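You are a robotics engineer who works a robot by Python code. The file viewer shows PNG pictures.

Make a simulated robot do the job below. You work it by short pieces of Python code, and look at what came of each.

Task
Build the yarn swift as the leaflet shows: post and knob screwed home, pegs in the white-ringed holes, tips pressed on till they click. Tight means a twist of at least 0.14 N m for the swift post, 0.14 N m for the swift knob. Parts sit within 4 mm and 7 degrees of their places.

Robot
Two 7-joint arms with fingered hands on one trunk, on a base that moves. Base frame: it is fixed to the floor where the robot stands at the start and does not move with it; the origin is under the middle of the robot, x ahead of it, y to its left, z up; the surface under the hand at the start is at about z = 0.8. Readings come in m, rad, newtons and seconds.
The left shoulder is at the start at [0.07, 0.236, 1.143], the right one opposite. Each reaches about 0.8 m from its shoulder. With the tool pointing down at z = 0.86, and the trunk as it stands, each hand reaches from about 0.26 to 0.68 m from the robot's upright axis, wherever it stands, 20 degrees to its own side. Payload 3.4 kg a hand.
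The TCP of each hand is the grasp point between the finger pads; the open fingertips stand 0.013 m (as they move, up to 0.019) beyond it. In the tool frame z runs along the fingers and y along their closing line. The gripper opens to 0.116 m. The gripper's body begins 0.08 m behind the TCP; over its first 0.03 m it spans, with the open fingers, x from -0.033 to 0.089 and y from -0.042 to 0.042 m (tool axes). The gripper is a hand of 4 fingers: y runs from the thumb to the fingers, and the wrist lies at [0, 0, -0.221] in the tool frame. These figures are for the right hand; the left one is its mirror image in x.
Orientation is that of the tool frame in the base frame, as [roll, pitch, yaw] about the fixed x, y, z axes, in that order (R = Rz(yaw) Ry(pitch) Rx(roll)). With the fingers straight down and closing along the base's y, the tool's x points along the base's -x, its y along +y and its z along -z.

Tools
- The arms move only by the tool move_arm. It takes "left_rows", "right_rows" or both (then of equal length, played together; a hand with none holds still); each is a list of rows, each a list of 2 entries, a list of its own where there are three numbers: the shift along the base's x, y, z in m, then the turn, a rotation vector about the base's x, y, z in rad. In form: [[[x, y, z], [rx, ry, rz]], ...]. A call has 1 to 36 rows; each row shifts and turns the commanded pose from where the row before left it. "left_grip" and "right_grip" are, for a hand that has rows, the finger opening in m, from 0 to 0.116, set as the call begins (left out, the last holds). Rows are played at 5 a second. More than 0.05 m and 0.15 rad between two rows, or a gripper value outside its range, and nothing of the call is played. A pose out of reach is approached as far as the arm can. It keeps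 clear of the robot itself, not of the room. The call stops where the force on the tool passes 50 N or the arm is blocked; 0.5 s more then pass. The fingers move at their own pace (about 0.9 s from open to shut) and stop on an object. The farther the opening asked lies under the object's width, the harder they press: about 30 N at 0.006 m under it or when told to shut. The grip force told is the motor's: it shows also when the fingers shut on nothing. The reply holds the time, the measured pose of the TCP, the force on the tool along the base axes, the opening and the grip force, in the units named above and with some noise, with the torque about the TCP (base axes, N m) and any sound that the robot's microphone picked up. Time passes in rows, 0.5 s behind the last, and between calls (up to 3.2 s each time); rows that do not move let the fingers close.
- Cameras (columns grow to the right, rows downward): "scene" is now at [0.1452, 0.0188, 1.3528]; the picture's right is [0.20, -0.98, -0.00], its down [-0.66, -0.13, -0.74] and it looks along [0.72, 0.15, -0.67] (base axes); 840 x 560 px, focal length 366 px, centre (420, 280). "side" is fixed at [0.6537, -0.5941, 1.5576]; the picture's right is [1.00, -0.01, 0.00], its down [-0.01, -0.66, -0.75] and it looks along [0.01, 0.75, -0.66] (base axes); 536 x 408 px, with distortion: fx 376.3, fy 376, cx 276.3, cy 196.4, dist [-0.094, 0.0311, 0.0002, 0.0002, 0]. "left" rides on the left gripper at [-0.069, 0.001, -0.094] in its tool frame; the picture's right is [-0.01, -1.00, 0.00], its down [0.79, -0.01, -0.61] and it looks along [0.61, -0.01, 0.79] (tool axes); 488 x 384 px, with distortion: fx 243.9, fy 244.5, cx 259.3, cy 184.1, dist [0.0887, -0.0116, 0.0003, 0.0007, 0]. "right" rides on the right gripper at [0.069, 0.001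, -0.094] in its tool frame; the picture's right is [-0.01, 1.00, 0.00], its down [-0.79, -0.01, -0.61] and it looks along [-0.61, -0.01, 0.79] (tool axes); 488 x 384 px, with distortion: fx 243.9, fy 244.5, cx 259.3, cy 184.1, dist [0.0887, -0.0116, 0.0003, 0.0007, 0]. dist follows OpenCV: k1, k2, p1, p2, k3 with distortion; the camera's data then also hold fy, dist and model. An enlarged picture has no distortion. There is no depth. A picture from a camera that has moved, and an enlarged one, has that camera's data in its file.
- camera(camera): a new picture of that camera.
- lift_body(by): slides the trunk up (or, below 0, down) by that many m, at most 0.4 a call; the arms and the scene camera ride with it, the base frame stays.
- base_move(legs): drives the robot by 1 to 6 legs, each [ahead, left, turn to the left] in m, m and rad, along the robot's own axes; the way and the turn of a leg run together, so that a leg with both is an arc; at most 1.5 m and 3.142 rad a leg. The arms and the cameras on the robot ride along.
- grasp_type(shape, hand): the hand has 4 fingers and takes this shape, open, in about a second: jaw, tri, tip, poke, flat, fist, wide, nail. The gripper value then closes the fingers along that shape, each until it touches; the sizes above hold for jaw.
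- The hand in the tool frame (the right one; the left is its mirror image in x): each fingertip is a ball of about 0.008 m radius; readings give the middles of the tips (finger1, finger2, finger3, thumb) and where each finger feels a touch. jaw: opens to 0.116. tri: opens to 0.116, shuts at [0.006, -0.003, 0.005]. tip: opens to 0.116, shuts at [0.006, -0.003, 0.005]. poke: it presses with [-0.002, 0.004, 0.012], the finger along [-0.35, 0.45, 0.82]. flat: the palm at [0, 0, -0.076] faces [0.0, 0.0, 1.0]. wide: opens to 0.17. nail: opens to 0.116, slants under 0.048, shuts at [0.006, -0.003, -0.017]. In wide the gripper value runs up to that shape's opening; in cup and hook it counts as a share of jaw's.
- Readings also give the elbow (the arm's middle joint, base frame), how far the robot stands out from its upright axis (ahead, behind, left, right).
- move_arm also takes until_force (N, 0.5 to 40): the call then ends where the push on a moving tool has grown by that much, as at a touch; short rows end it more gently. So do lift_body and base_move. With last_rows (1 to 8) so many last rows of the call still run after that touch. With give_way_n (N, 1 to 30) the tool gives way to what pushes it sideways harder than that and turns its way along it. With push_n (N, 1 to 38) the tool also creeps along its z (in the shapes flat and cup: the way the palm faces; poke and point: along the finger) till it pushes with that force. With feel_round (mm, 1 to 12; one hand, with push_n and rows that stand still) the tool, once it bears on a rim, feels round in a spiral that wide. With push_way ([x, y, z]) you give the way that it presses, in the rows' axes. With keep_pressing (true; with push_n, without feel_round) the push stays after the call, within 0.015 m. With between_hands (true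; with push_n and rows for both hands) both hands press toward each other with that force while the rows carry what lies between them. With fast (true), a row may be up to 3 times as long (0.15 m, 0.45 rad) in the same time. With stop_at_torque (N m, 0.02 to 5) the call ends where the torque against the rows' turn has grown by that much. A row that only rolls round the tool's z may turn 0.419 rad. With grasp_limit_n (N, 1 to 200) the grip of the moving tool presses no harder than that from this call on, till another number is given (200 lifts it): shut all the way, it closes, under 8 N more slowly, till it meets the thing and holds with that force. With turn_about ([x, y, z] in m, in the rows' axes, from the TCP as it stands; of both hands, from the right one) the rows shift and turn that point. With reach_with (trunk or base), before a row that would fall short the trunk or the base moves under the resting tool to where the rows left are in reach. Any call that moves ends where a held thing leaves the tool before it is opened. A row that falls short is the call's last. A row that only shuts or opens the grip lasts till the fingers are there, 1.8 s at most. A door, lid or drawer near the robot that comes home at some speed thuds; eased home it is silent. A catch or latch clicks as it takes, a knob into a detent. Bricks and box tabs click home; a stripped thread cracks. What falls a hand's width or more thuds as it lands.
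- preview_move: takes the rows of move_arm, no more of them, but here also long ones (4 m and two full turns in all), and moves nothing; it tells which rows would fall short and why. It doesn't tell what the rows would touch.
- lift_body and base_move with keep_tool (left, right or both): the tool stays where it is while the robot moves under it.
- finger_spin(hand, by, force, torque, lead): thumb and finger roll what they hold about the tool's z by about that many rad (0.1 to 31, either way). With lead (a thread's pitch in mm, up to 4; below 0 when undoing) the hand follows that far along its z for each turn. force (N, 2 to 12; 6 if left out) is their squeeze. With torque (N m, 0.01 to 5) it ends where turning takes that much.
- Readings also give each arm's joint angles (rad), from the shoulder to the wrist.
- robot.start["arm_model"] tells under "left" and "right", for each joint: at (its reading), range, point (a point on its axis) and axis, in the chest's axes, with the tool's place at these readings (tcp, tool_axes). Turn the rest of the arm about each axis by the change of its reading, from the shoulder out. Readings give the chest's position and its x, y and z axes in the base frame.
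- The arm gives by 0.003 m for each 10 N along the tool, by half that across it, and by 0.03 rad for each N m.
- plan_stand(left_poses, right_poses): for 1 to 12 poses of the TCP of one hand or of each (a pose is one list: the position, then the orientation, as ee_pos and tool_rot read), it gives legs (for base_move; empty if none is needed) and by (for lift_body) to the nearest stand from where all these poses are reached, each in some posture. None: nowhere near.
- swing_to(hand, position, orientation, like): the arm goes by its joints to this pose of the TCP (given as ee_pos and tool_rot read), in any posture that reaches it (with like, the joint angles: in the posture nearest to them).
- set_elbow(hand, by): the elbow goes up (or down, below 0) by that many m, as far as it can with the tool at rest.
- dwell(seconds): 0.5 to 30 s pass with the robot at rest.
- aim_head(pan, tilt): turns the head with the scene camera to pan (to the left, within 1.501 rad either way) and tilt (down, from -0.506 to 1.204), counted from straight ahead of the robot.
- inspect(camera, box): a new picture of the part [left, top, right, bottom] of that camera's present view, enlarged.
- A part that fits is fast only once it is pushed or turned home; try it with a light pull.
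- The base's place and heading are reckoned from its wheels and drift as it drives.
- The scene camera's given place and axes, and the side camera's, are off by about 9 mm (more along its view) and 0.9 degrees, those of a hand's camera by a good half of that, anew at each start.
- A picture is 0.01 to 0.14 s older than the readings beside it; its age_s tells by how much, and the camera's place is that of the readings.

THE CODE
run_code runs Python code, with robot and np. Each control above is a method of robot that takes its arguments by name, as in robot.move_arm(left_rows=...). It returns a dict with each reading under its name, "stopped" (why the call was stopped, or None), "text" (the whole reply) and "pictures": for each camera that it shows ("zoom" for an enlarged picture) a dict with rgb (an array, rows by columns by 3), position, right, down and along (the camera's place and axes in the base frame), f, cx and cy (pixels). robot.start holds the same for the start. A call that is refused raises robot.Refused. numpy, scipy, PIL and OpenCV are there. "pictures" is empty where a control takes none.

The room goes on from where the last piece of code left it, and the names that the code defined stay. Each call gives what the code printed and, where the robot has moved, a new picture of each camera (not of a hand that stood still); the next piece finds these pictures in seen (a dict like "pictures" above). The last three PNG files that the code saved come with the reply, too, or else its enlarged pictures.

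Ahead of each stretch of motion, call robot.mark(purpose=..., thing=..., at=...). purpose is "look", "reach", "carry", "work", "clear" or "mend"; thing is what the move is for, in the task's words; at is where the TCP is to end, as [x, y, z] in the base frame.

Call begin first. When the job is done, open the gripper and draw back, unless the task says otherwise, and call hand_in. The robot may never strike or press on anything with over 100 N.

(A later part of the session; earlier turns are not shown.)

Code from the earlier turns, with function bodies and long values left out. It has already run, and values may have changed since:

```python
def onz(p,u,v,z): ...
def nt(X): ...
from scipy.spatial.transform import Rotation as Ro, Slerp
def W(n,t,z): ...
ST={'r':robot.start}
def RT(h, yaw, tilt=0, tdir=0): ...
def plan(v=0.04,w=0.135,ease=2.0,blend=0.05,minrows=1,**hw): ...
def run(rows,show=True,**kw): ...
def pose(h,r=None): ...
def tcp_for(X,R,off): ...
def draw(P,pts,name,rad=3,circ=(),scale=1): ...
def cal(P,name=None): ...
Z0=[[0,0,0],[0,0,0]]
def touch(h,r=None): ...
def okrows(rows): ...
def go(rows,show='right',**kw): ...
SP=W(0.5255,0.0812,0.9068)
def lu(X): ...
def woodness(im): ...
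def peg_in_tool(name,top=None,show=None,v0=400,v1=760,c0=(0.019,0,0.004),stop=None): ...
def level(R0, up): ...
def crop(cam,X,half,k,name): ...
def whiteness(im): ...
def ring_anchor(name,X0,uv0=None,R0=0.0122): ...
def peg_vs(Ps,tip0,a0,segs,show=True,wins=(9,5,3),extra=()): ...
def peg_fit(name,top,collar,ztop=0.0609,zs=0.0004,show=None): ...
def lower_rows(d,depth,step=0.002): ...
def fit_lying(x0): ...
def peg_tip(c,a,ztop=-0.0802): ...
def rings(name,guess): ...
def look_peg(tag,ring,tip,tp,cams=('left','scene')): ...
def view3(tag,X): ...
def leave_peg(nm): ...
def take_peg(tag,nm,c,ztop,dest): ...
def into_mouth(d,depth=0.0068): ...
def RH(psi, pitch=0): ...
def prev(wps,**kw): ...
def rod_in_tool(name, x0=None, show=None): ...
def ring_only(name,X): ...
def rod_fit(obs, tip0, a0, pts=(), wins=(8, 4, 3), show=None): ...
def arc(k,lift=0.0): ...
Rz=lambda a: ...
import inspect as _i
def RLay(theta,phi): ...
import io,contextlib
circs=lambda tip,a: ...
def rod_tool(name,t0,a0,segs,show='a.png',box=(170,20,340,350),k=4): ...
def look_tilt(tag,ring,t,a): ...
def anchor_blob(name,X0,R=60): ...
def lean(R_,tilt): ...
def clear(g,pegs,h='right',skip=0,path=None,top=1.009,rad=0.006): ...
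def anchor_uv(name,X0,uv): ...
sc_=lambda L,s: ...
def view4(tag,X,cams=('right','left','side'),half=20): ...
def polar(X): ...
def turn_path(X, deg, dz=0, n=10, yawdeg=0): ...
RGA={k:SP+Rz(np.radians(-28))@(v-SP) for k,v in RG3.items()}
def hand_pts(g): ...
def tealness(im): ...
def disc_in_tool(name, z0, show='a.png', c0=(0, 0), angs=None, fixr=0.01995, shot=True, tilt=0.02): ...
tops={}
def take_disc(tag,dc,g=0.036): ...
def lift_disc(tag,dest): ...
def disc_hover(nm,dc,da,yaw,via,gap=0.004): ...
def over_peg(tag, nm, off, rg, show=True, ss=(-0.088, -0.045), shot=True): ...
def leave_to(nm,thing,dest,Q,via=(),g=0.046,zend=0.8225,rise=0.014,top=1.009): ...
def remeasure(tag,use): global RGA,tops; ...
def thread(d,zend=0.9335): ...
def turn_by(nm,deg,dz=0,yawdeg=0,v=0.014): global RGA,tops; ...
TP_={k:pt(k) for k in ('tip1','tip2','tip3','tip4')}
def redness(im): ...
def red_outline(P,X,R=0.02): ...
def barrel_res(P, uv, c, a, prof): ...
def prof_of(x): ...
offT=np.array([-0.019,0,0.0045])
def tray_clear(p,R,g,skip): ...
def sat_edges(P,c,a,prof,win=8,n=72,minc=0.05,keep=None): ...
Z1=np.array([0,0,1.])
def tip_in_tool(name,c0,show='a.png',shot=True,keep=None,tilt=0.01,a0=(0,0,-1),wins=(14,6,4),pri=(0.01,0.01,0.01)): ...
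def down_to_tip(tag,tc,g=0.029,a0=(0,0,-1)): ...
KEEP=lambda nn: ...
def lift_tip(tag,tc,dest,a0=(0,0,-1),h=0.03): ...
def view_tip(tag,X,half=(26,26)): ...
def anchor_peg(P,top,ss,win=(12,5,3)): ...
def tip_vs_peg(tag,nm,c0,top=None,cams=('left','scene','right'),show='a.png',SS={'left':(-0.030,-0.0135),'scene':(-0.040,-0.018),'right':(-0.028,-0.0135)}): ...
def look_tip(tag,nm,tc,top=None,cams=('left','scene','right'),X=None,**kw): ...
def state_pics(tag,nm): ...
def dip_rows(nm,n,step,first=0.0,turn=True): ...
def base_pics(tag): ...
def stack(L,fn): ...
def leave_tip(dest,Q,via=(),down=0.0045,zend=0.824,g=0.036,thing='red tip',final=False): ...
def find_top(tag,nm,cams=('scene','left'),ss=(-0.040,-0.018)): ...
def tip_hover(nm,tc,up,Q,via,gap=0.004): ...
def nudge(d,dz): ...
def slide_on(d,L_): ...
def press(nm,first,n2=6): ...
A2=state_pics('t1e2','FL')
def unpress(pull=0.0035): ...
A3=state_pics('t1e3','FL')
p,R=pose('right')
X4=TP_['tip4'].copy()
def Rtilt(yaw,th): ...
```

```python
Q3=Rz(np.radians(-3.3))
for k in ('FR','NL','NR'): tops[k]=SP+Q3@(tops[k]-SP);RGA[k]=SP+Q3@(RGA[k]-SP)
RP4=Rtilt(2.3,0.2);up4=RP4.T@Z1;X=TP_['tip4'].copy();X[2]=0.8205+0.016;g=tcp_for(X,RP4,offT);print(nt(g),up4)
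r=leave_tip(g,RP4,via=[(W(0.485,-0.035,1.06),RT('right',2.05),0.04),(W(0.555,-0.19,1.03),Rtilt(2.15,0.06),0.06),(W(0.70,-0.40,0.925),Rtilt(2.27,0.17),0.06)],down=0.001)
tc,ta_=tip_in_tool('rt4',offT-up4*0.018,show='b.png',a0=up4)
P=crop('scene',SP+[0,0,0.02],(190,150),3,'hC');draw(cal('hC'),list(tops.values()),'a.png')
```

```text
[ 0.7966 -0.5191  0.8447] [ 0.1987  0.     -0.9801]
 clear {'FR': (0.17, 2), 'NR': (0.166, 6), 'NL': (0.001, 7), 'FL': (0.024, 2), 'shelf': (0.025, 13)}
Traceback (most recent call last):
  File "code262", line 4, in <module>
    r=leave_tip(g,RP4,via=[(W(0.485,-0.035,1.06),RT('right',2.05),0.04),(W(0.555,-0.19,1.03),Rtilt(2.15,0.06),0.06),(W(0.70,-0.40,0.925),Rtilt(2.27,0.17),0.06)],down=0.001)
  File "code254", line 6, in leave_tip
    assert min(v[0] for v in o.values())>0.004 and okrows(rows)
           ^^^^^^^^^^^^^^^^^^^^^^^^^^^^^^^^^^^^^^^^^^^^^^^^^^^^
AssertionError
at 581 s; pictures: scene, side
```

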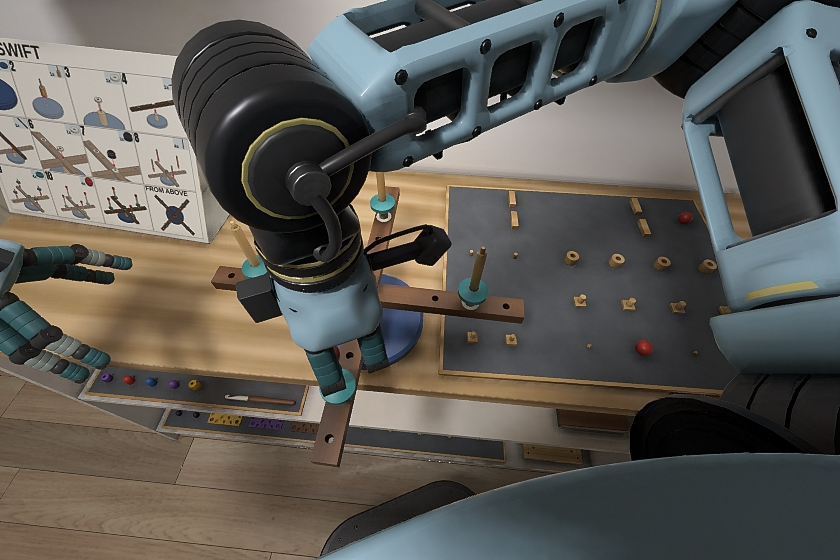

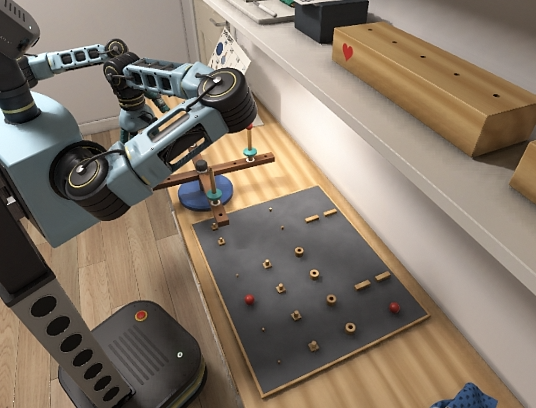

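```python
def leave_tip(dest,Q,via=(),down=0.0045,zend=0.824,g=0.036,thing='red tip',final=False):
    p,R=pose('right');u=R[:,0].copy();u[2]=0;u/=np.linalg.norm(u)
    wps=[(p+u*0.035+[0,0,0.006-down],R,0.015)]+list(via)+([(dest+[0,0,0.045],Q,0.03),(dest,Q)] if not final else [])
    rows=plan(v=0.036,right=wps);o=clear(g,tops,skip=2,top=1.023,rad=0.011)
    assert min(v[0] for v in o.values())>0.004 and okrows(rows)
    if down: r=run({'right_rows':[[[0,0,-down/2],[0,0,0]]]*2},False,until_force=3.0)
    robot.mark(purpose='clear',thing='red tip',at=[float(v) for v in wps[-1 if final else 0][0]])
    r=run({'right_rows':[Z0,Z0]},'right',right_grip=g)
    if not final: robot.mark(purpose='reach',thing=thing,at=[float(dest[0]),float(dest[1]),zend])
    return go(plan(v=0.036,right=wps))
r=leave_tip(g,RP4,via=[(W(0.465,-0.02,1.065),RT('right',2.05),0.03),(W(0.55,-0.18,1.05),Rtilt(2.15,0.06),0.05),(W(0.69,-0.39,0.925),Rtilt(2.27,0.17),0.06)],down=0)
tc,ta_=tip_in_tool('rt4',offT-up4*0.018,show='b.png',a0=up4)
P=crop('scene',SP+[0,0,0.02],(190,150),3,'hC');draw(cal('hC'),list(tops.values()),'a.png')
```

```text
clear {'FR': (0.169, 2), 'NR': (0.175, 6), 'NL': (0.011, 7), 'FL': (0.023, 2), 'shelf': (0.022, 13)}
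t 581.7 stopped: None
  >> right joints allow a turn about the tool's z of: [1.92, -4.712]
  right ntz [0.3836 0.0632 1.0128] ytilt [2.005 0.001 0.002] F [0.3, -0.2, -0.6] M [0.03, 0.01, 0.01] gap 0.0349 grip 0.0 q [ 1.96  0.42 -1.55  2.19 -1.18  1.51  1.75]
rows 25
t 588.2 stopped: None
  >> right joints allow a turn about the tool's z of: [3.84, -2.094]
  right ntz [ 0.7975 -0.5187  0.8435] ytilt [ 2.305  0.135 -0.149] F [0.0, 0.5, 0.5] M [0.03, 0.0, 0.02] gap 0.0348 grip 0.1 q [ 1.44  1.28 -1.75  0.74 -1.5   1.18 -0.84]
 tip centre [-0.022  -0.0002  0.0212] up [ 0.1986  0.0018 -0.9801] n 71 res [0.03 0.17]
at 588 s; pictures: scene, right, side, b.png, a.png
```

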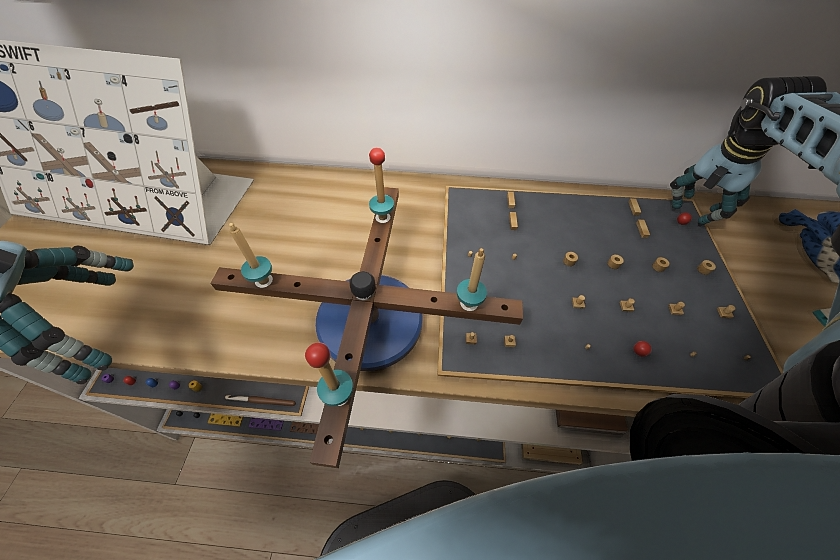

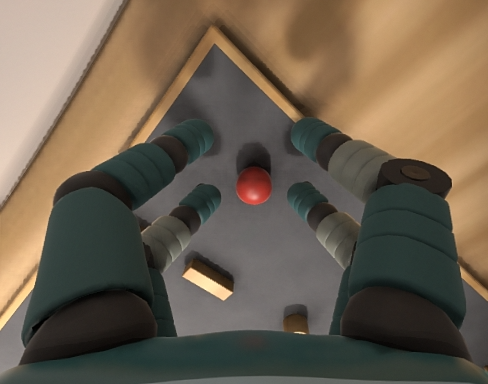

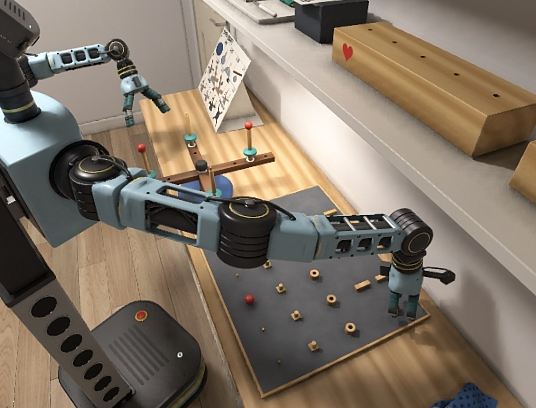

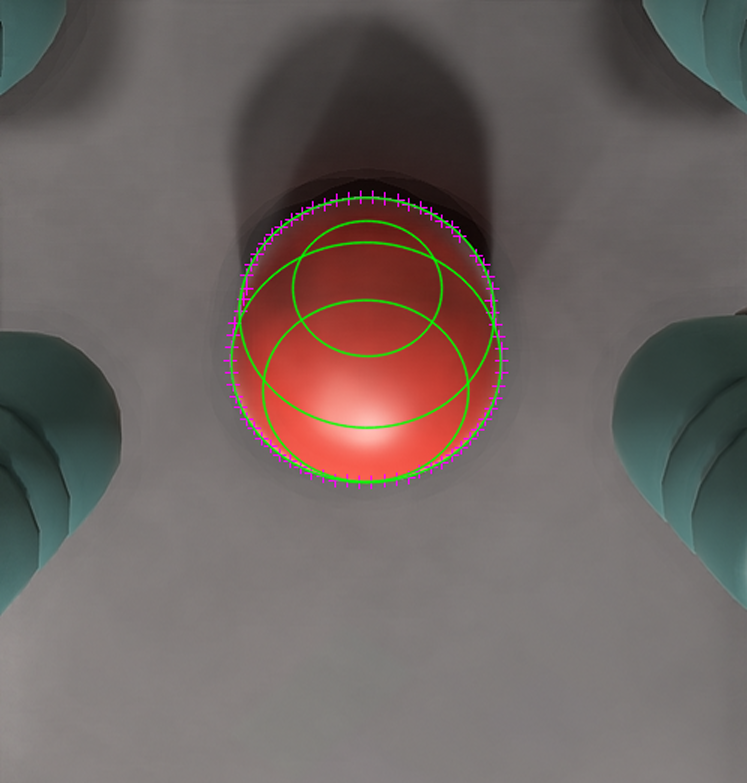

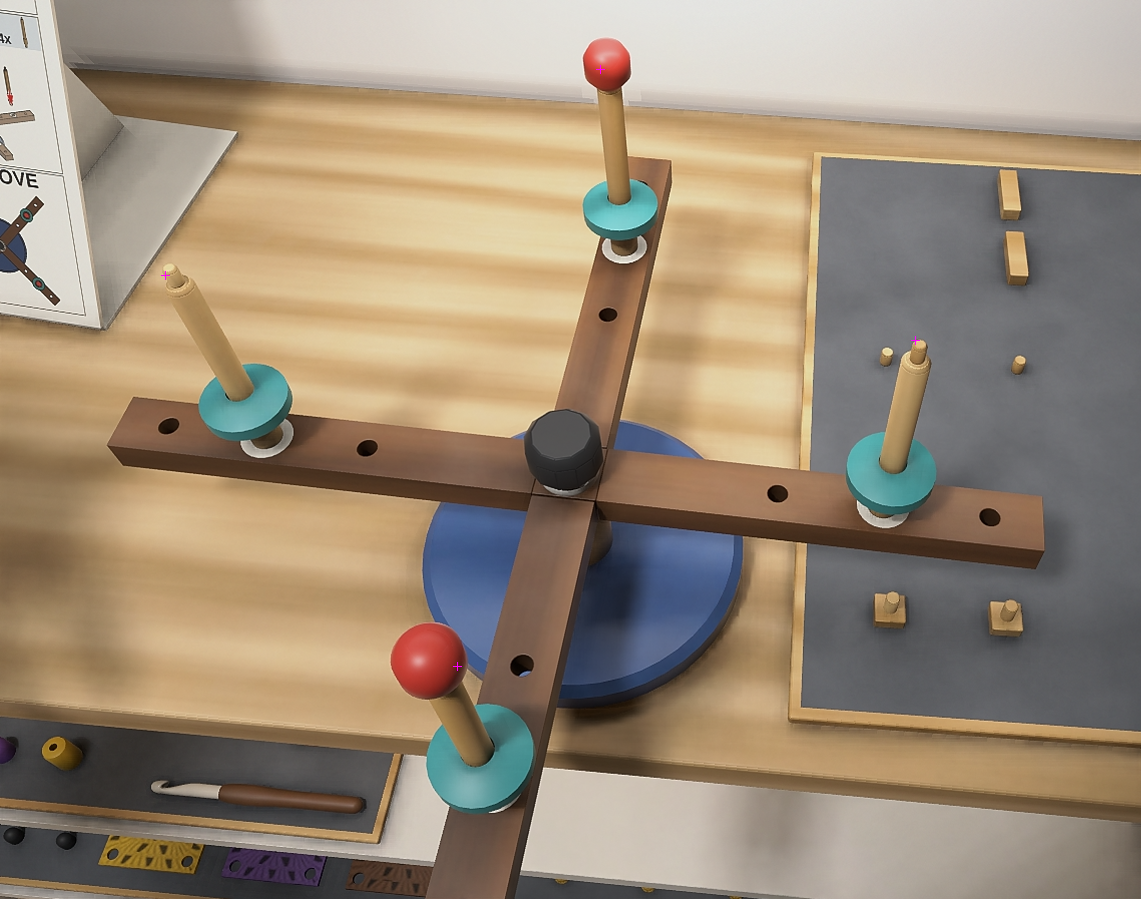

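```python
Ph=cal('hC')
for nm,uv in (('FR',(169,269)),('NL',(921,346))): tops[nm]=onz(Ph,*uv,1.0085)-[0,0,0.001];RGA[nm]=np.r_[tops[nm][:2],0.8897];print(nm,nt(tops[nm]))
for nm,uv in (('FL',(429,661)),('NR',(607,64))): X=onz(Ph,*uv,1.0105);tops[nm]=np.r_[X[:2],1.0075];RGA[nm]=np.r_[X[:2],0.8897];print(nm,nt(tops[nm]))
find_top('4','FR')
tc,ta_=down_to_tip('4',tc+[0,0,0.0003],a0=up4)
assert abs(tc[0]+0.019)<0.002 and abs(tc[1])<0.002 and 0.003<tc[2]<0.008
tc,ta_=lift_tip('4',tc,tops['FR'],a0=up4)
```

```text
FR [0.535  0.23   1.0075]
NL [ 0.5155 -0.069   1.0075]
FL [0.3756 0.0895 1.0075]
NR [0.6757 0.0719 1.0075]
  top FR [0.5349 0.2299 1.0075] moved [-0.0001 -0.0001  0.    ]
rows 6
t 589.8 stopped: None
  >> right joints allow a turn about the tool's z of: [3.84, -2.094]
  right ntz [ 0.7973 -0.52    0.8279] ytilt [ 2.305  0.134 -0.148] F [-0.8, -0.1, 0.6] M [0.0, -0.04, -0.03] gap 0.0302 grip 0.0 q [ 1.39  1.26 -1.75  0.7  -1.47  1.14 -0.86]
 tip centre [-0.0189 -0.0009  0.005 ] up [ 0.1957  0.002  -0.9807] n 69 res [0.03 0.17]
t 592.3 stopped: None
  >> right joints allow a turn about the tool's z of: [3.84, -2.094]
  right ntz [ 0.7974 -0.52    0.8278] ytilt [ 2.305  0.135 -0.149] F [-0.4, 0.5, -0.3] M [-0.01, 0.02, 0.0] gap 0.005 grip 8.0 q [ 1.39  1.26 -1.75  0.7  -1.47  1.14 -0.86]
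  tips [[0.0186, 0.0057, 0.0041], [-0.0198, 0.017, 0.0037], [-0.0185, -0.0159, 0.0044], [0.0185, -0.0055, 0.0045]] | ['right_mean force: [-0.07, 0.02, 0.01]', 'right_touch: [-, [-0.0198, 0.0106, 0.0032], [-0.0192, -0.0108, 0.0037], -]']
rows 5
t 593.7 stopped: None
  >> right joints allow a turn about the tool's z of: [3.84, -2.094]
  right ntz [ 0.7978 -0.5196  0.8557] ytilt [ 2.305  0.135 -0.149] F [-0.7, -0.1, 0.5] M [0.0, 0.01, 0.01] gap 0.005 grip 7.5 q [ 1.47  1.3  -1.73  0.76 -1.54  1.22 -0.83]
  tips [[0.0186, 0.0057, 0.0041], [-0.0198, 0.017, 0.0037], [-0.0185, -0.0159, 0.0044], [0.0185, -0.0055, 0.0045]] | ['right_touch: [-, [-0.02, 0.0109, 0.0047], [-0.0191, -0.0106, 0.0043], -]']
 tip centre [-0.0195  0.0001  0.0042] up [ 0.1911  0.0016 -0.9816] n 40 res [0.03 0.05]
at 594 s; pictures: scene, right, side, c.png, a.png
```

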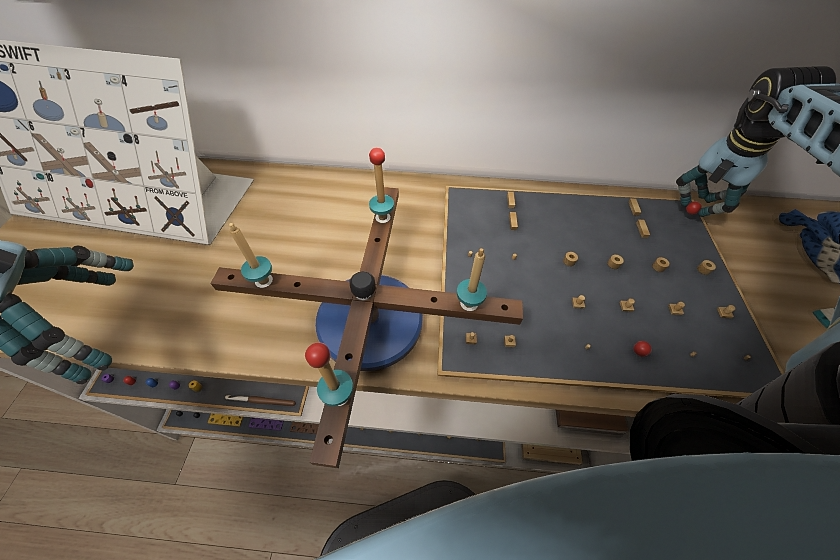

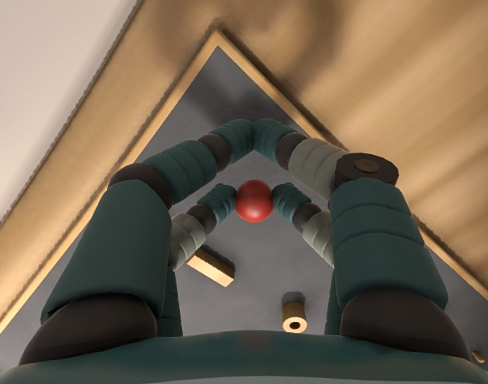

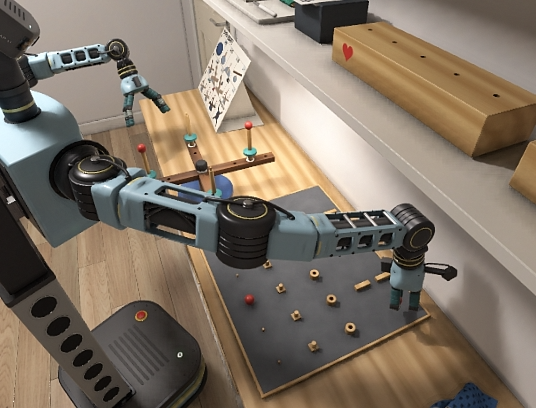

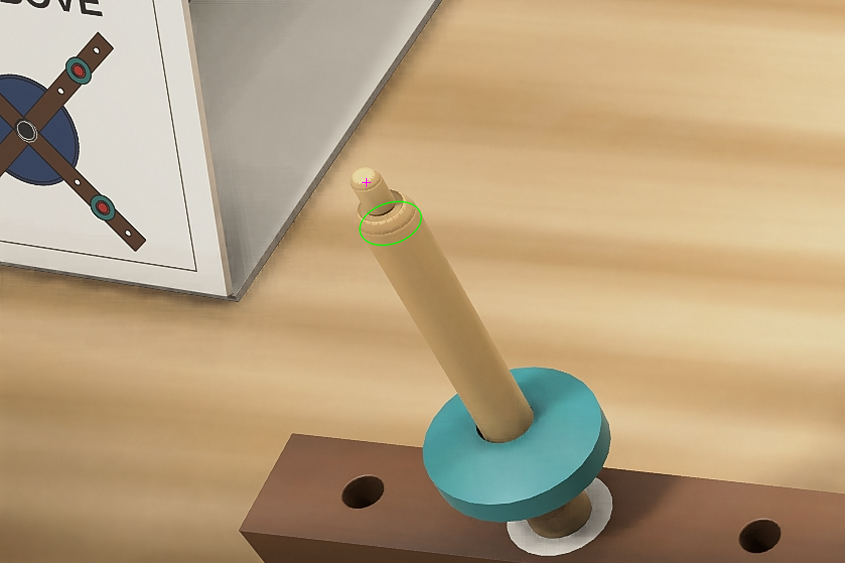

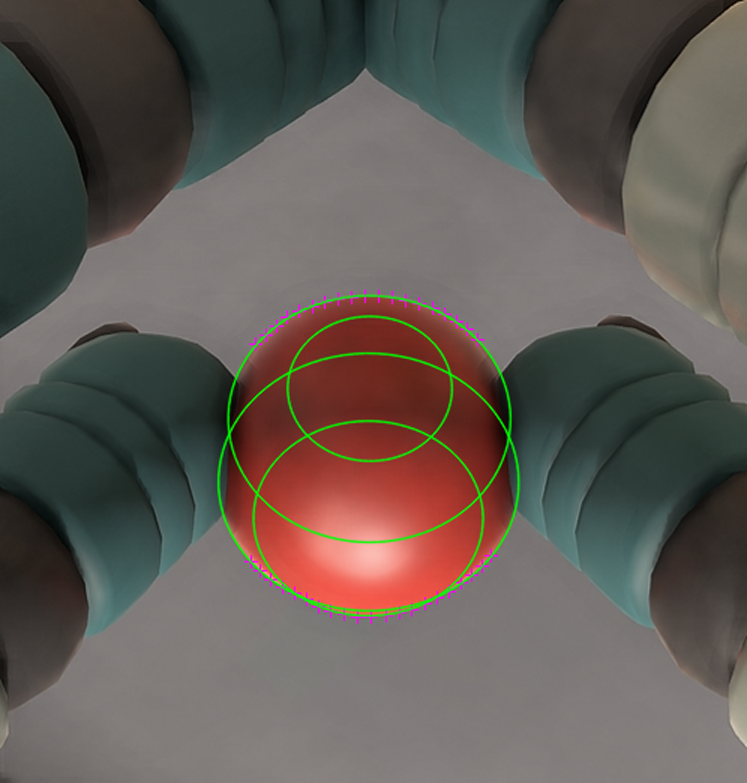

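```python
tc=np.array([-0.0194,0.0001,0.0042])
r=tip_hover('FR',tc,up4,Rtilt(2.8,0.2),[(W(0.69,-0.39,0.93),Rtilt(2.38,0.2),0.06),(W(0.565,-0.19,1.06),Rtilt(2.5,0.2),0.06),(W(0.55,0.03,1.065),Rtilt(2.65,0.2),0.05)],gap=0.0045)
TB=W(-0.0005,0,0)
db,ab=look_tip('t4c','FR',tc);print('centre',nt(db+ab*0.0107))
p,R=pose('right');print('by joints',nt(p+R@(tc-up4*0.0107)-tops['FR']))
```

```text
clear {'NR': (0.087, 22), 'NL': (0.016, 18), 'FL': (0.125, 24), 'shelf': (0.026, 11)}
rows 28
t 600.5 stopped: None
  >> right joints allow a turn about the tool's z of: [2.618, -3.316]
  right ntz [0.5527 0.2246 1.032 ] ytilt [ 2.801  0.191 -0.065] F [-0.3, -0.6, 0.1] M [-0.02, 0.0, 0.01] gap 0.005 grip 8.0 q [ 1.89 -0.11 -1.65  1.09 -1.44  1.69  0.36]
  tips [[0.0186, 0.0057, 0.0041], [-0.0193, 0.0155, 0.004], [-0.0185, -0.0159, 0.0044], [0.0185, -0.0055, 0.0045]] | ['right_touch: [-, [-0.0193, 0.0108, 0.0034], [-0.0191, -0.0107, 0.0039], -]']
 tip bottom - pin top [-0.0013  0.001   0.0047] axis [-0.0996  0.0222  0.9948] dz [-0.3  1.  -1.4] n [40, 48, 39]
centre [-0.0023  0.0013  0.0153]
by joints [-0.0005  0.0011  0.0055]
at 600 s; pictures: scene, right, side, a.png
```

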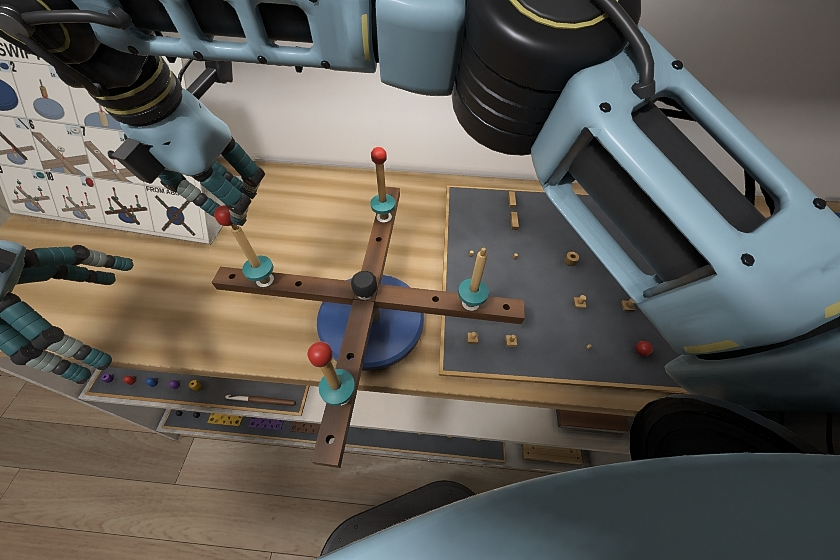

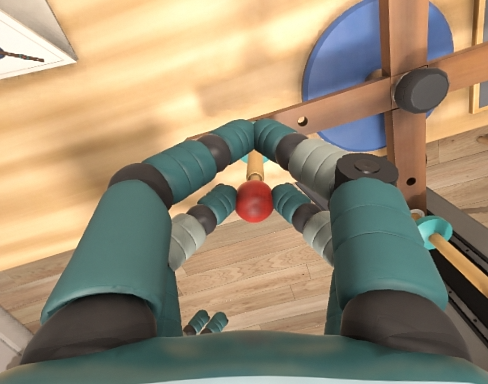

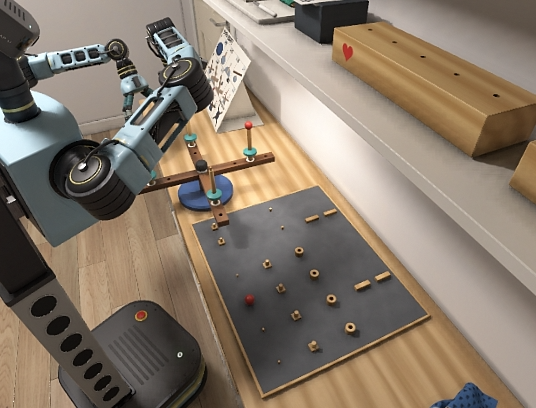

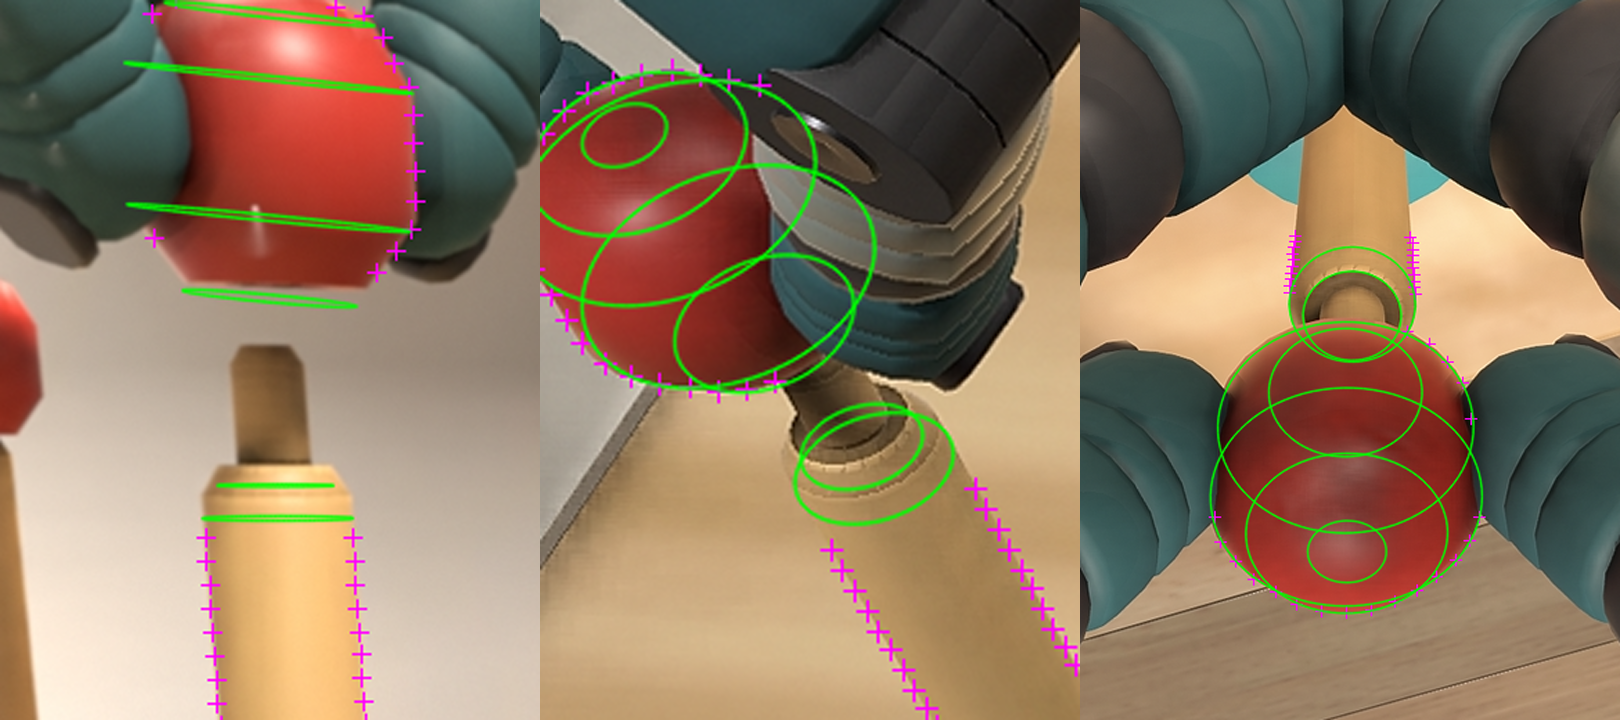

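```python
exec(_i.getsource(tip_vs_peg).replace('x[3:5]/0.03','x[3:5]/0.004'))
r=nudge(W(0.0016,-0.0012,0),-0.003);TB=W(-0.001,0,0)
db,ab=look_tip('t4d','FR',tc);print('centre',nt(db+ab*0.0107))
```

```text
rows 2
t 601.4 stopped: None
  >> right joints allow a turn about the tool's z of: [2.618, -3.316]
  right ntz [0.5537 0.2228 1.0273] ytilt [ 2.801  0.19  -0.067] F [0.1, -0.5, 0.7] M [0.0, -0.02, 0.0] gap 0.005 grip 7.8 q [ 1.88 -0.1  -1.66  1.1  -1.44  1.68  0.36]
 tip bottom - pin top [ 0.0009 -0.001   0.0001] axis [-0.0842  0.0437  0.9955] dz [ 0.3  1.4 -2.4] n [39, 43, 41]
centre [-0.0001 -0.0005  0.0107]
at 601 s; pictures: scene, right, side, a.png
```

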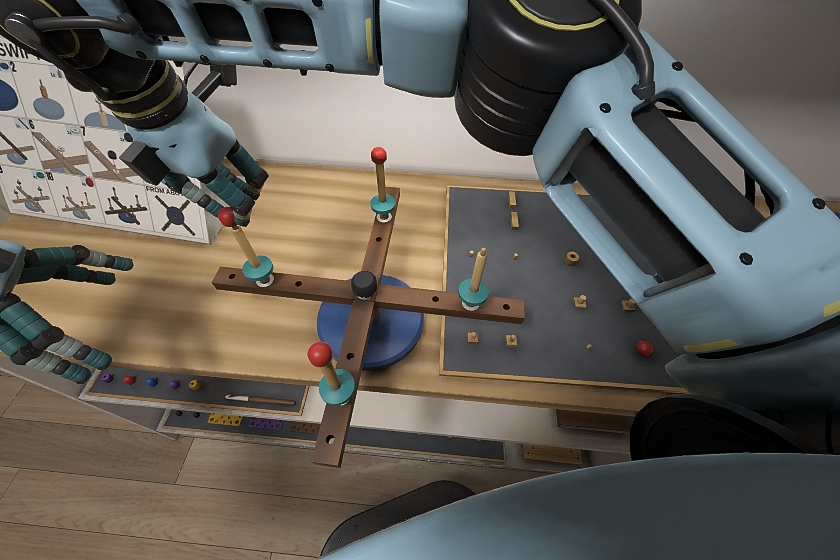

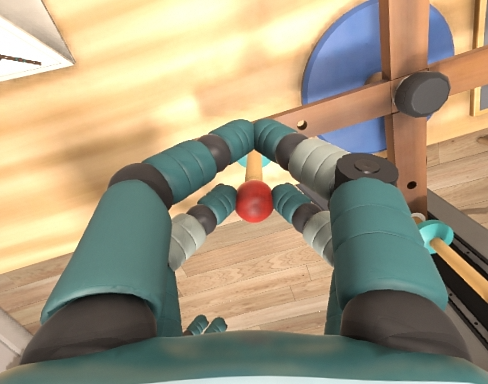

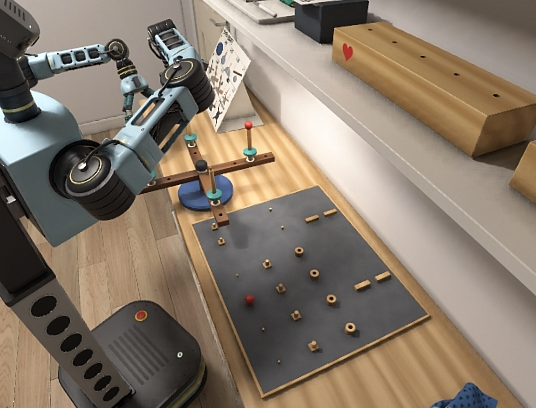

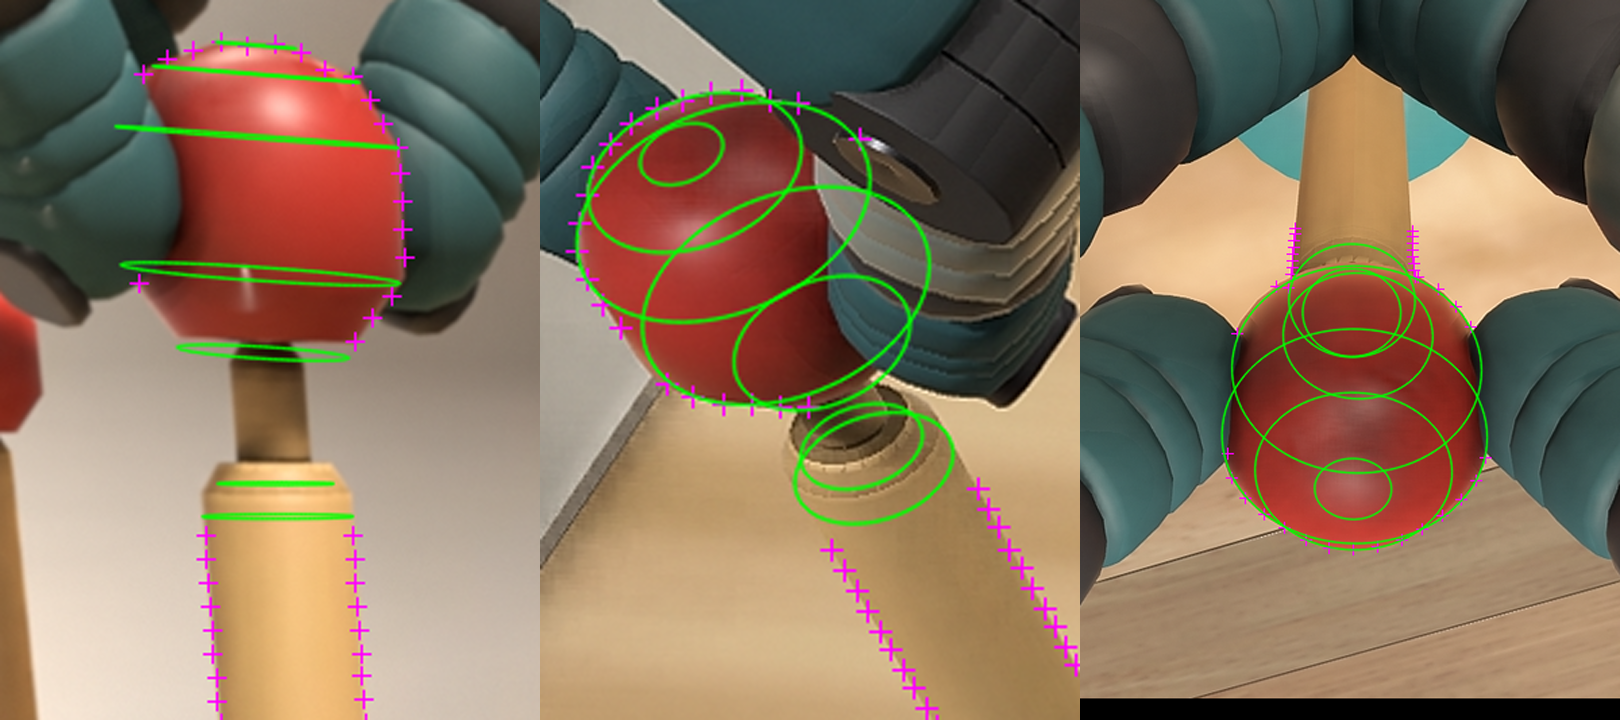

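```python
A0=state_pics('t4e0','FR')
r=slide_on(W(-0.0002,0.0005,0),0.0078)
A1=state_pics('t4e1','FR');stack([A0,A1],'a.png')
```

```text
rows 5
t 602.8 stopped: None
  >> right joints allow a turn about the tool's z of: [2.618, -3.316]
  right ntz [0.5528 0.2237 1.0197] ytilt [ 2.801  0.191 -0.065] F [0.1, -0.2, 0.0] M [0.02, 0.04, 0.01] gap 0.005 grip 16.0 q [ 1.87 -0.1  -1.66  1.1  -1.44  1.67  0.37]
  tips [[0.0195, 0.0045, 0.0037], [-0.0193, 0.0155, 0.004], [-0.0185, -0.0159, 0.0044], [0.0185, -0.0055, 0.0045]] | ['right_touch: [-, [-0.0186, 0.0114, 0.0045], [-0.0191, -0.0106, 0.0039], -]']
at 603 s; pictures: scene, right, side, a.png
```

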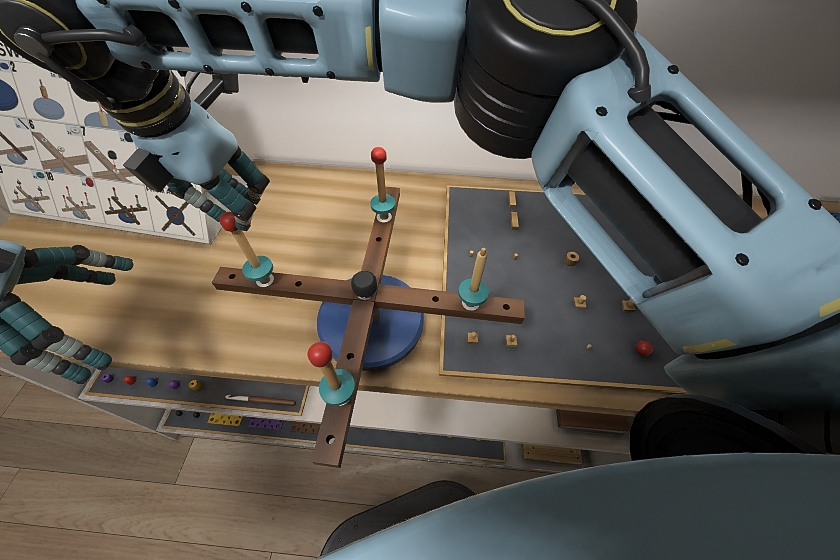

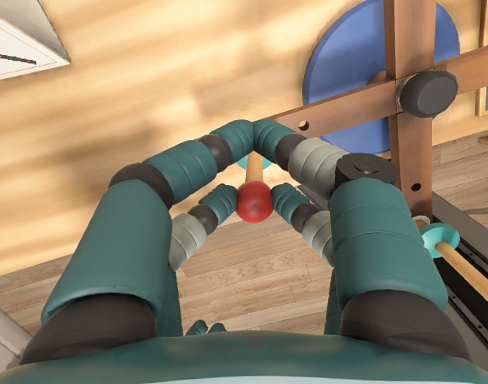

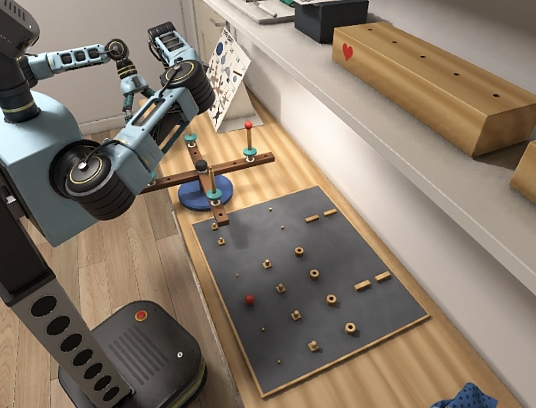

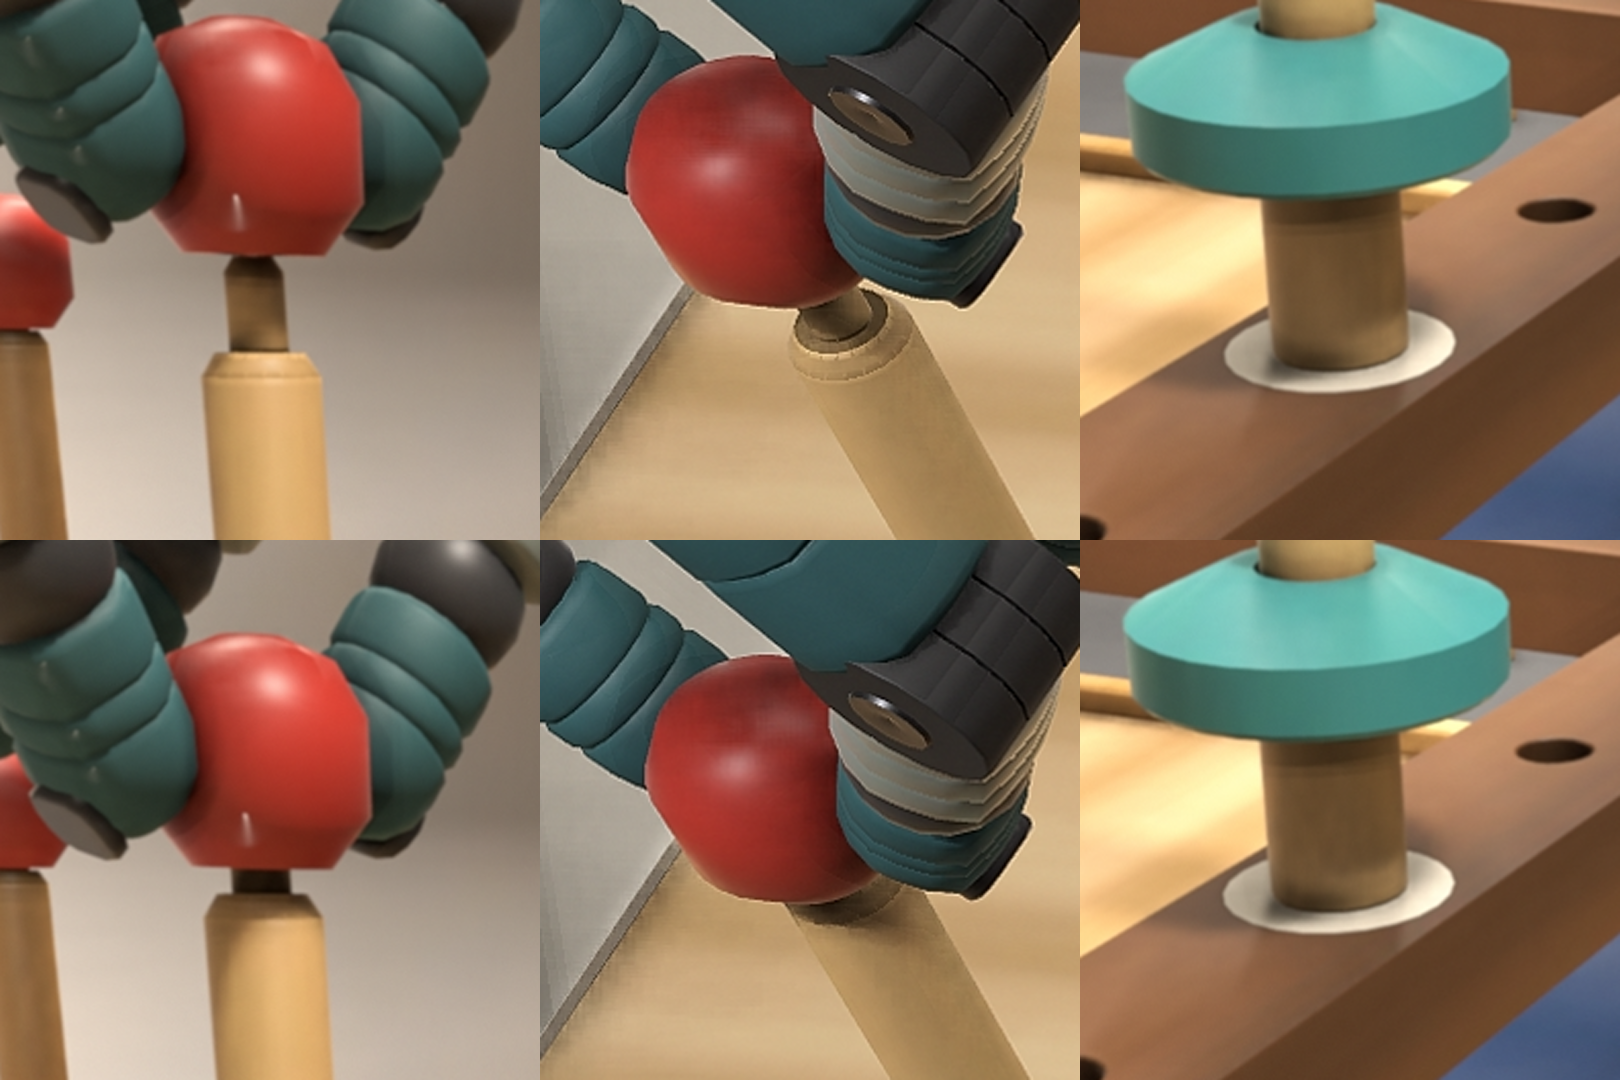

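```python
r=press('FR',0.0026)
A2=state_pics('t4e2','FR');stack([A2],'a.png');stack([base_pics('2')],'b.png')
```

```text
rows 13
t 605.5 stopped: None
  >> right joints allow a turn about the tool's z of: [2.793, -3.142] | heard: snap
  right ntz [0.5533 0.2342 1.005 ] ytilt [ 2.815  0.183 -0.125] F [0.1, 0.5, 3.4] M [-0.03, 0.05, -0.01] gap 0.0051 grip 15.9 q [ 1.83 -0.21 -1.69  0.94 -1.45  1.7   0.3 ]
  tips [[0.0195, 0.0045, 0.0037], [-0.0184, 0.0146, 0.003], [-0.0185, -0.0159, 0.0044], [0.0185, -0.0055, 0.0045]] | ['right_touch: [-, [-0.0187, 0.0098, 0.003], [-0.0193, -0.0106, 0.0039], -]']
at 606 s; pictures: scene, right, side, a.png, b.png
```

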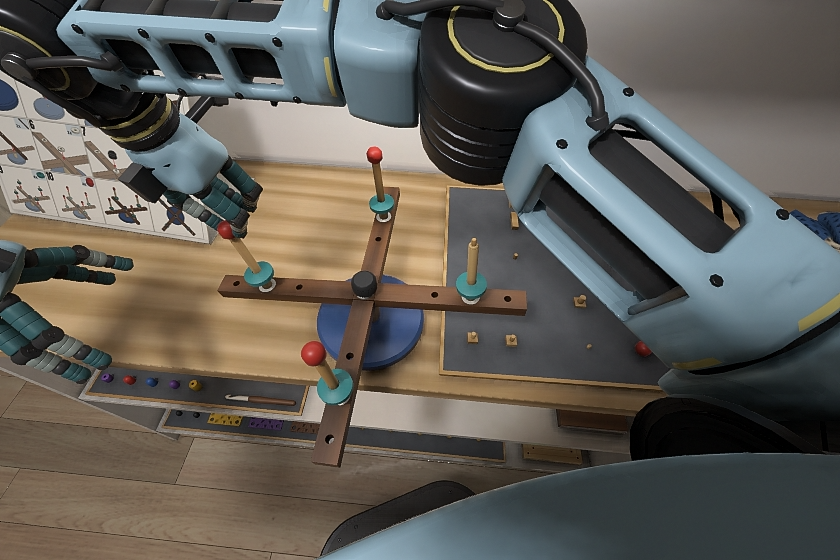

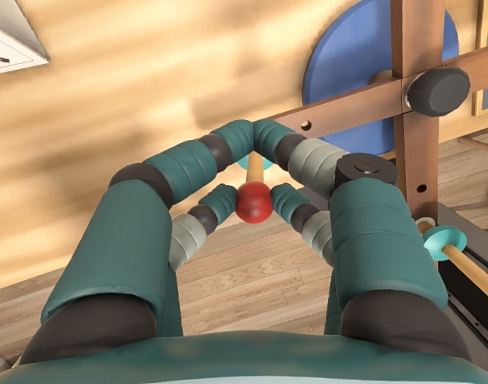

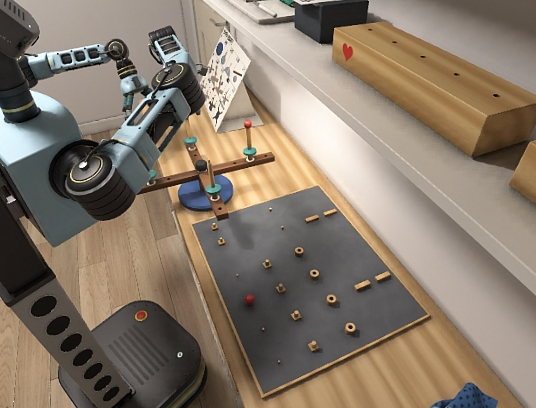

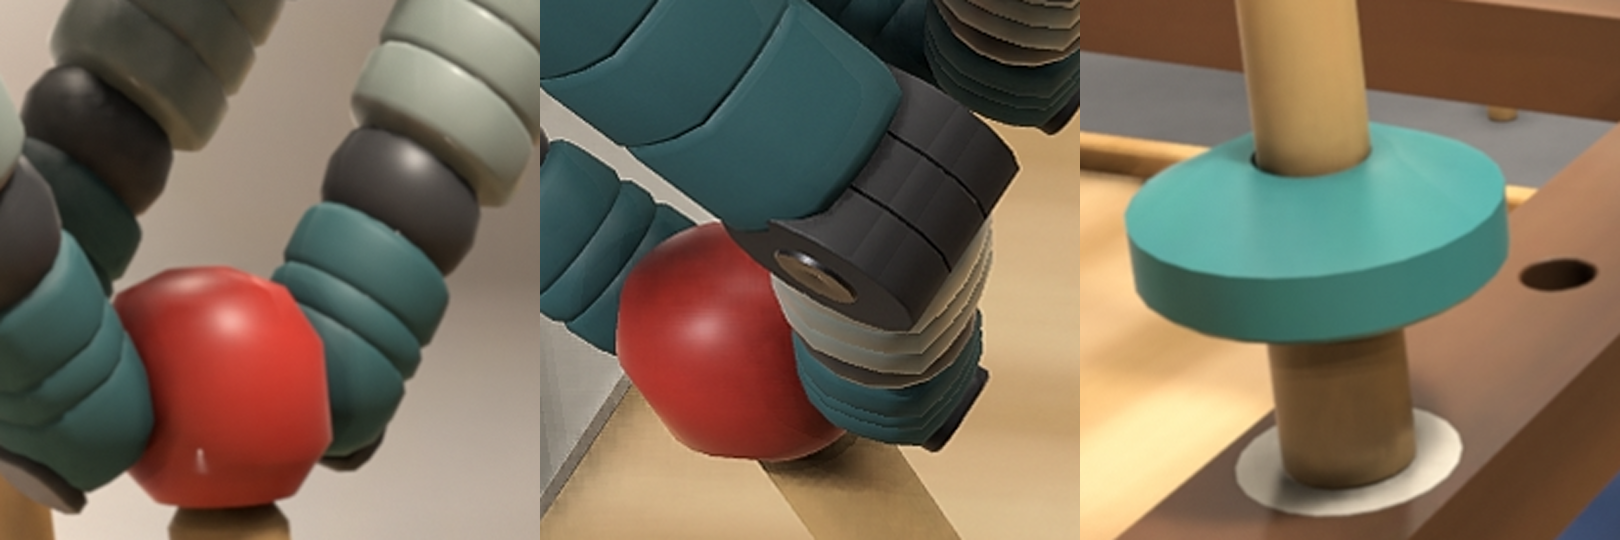

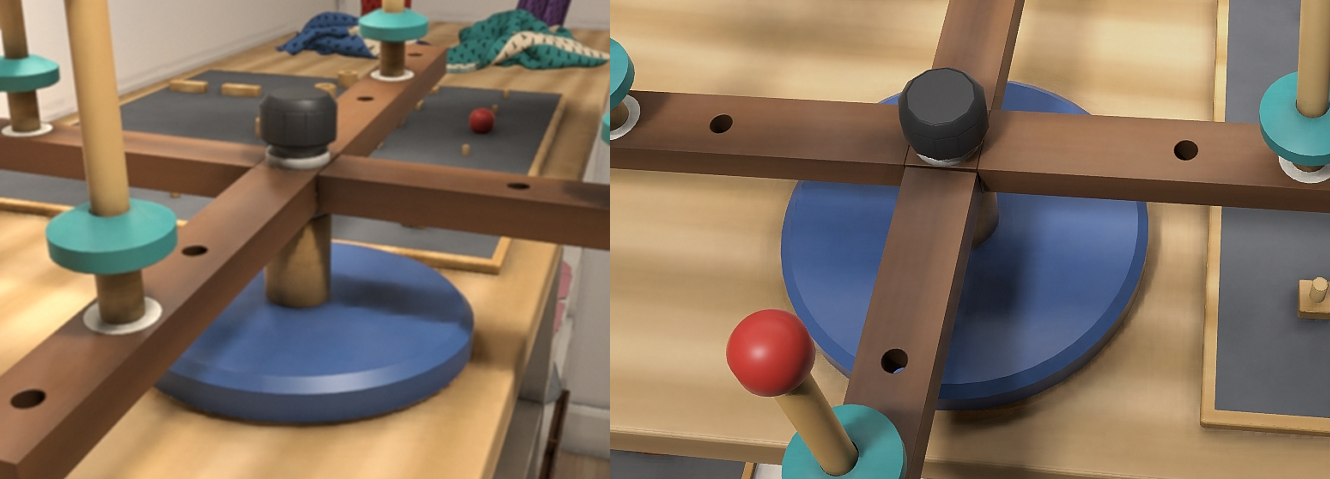

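```python
r=unpress(0.004)
A3=state_pics('t4e3','FR');stack([A1,A3],'a.png')
```

```text
rows 7
t 607.4 stopped: None
  >> right joints allow a turn about the tool's z of: [2.618, -3.316]
  right ntz [0.5531 0.2222 1.0222] ytilt [ 2.804  0.189 -0.064] F [-0.9, 0.1, -1.5] M [-0.01, -0.03, -0.02] gap 0.0051 grip 16.3 q [ 1.87 -0.09 -1.66  1.11 -1.44  1.67  0.36]
  tips [[0.0195, 0.0045, 0.0037], [-0.0184, 0.0146, 0.003], [-0.0185, -0.0159, 0.0044], [0.0185, -0.0055, 0.0045]] | ['right_touch: [-, [-0.0199, 0.0104, 0.0035], [-0.0192, -0.0108, 0.0038], -]']
at 607 s; pictures: scene, right, side, a.png
```

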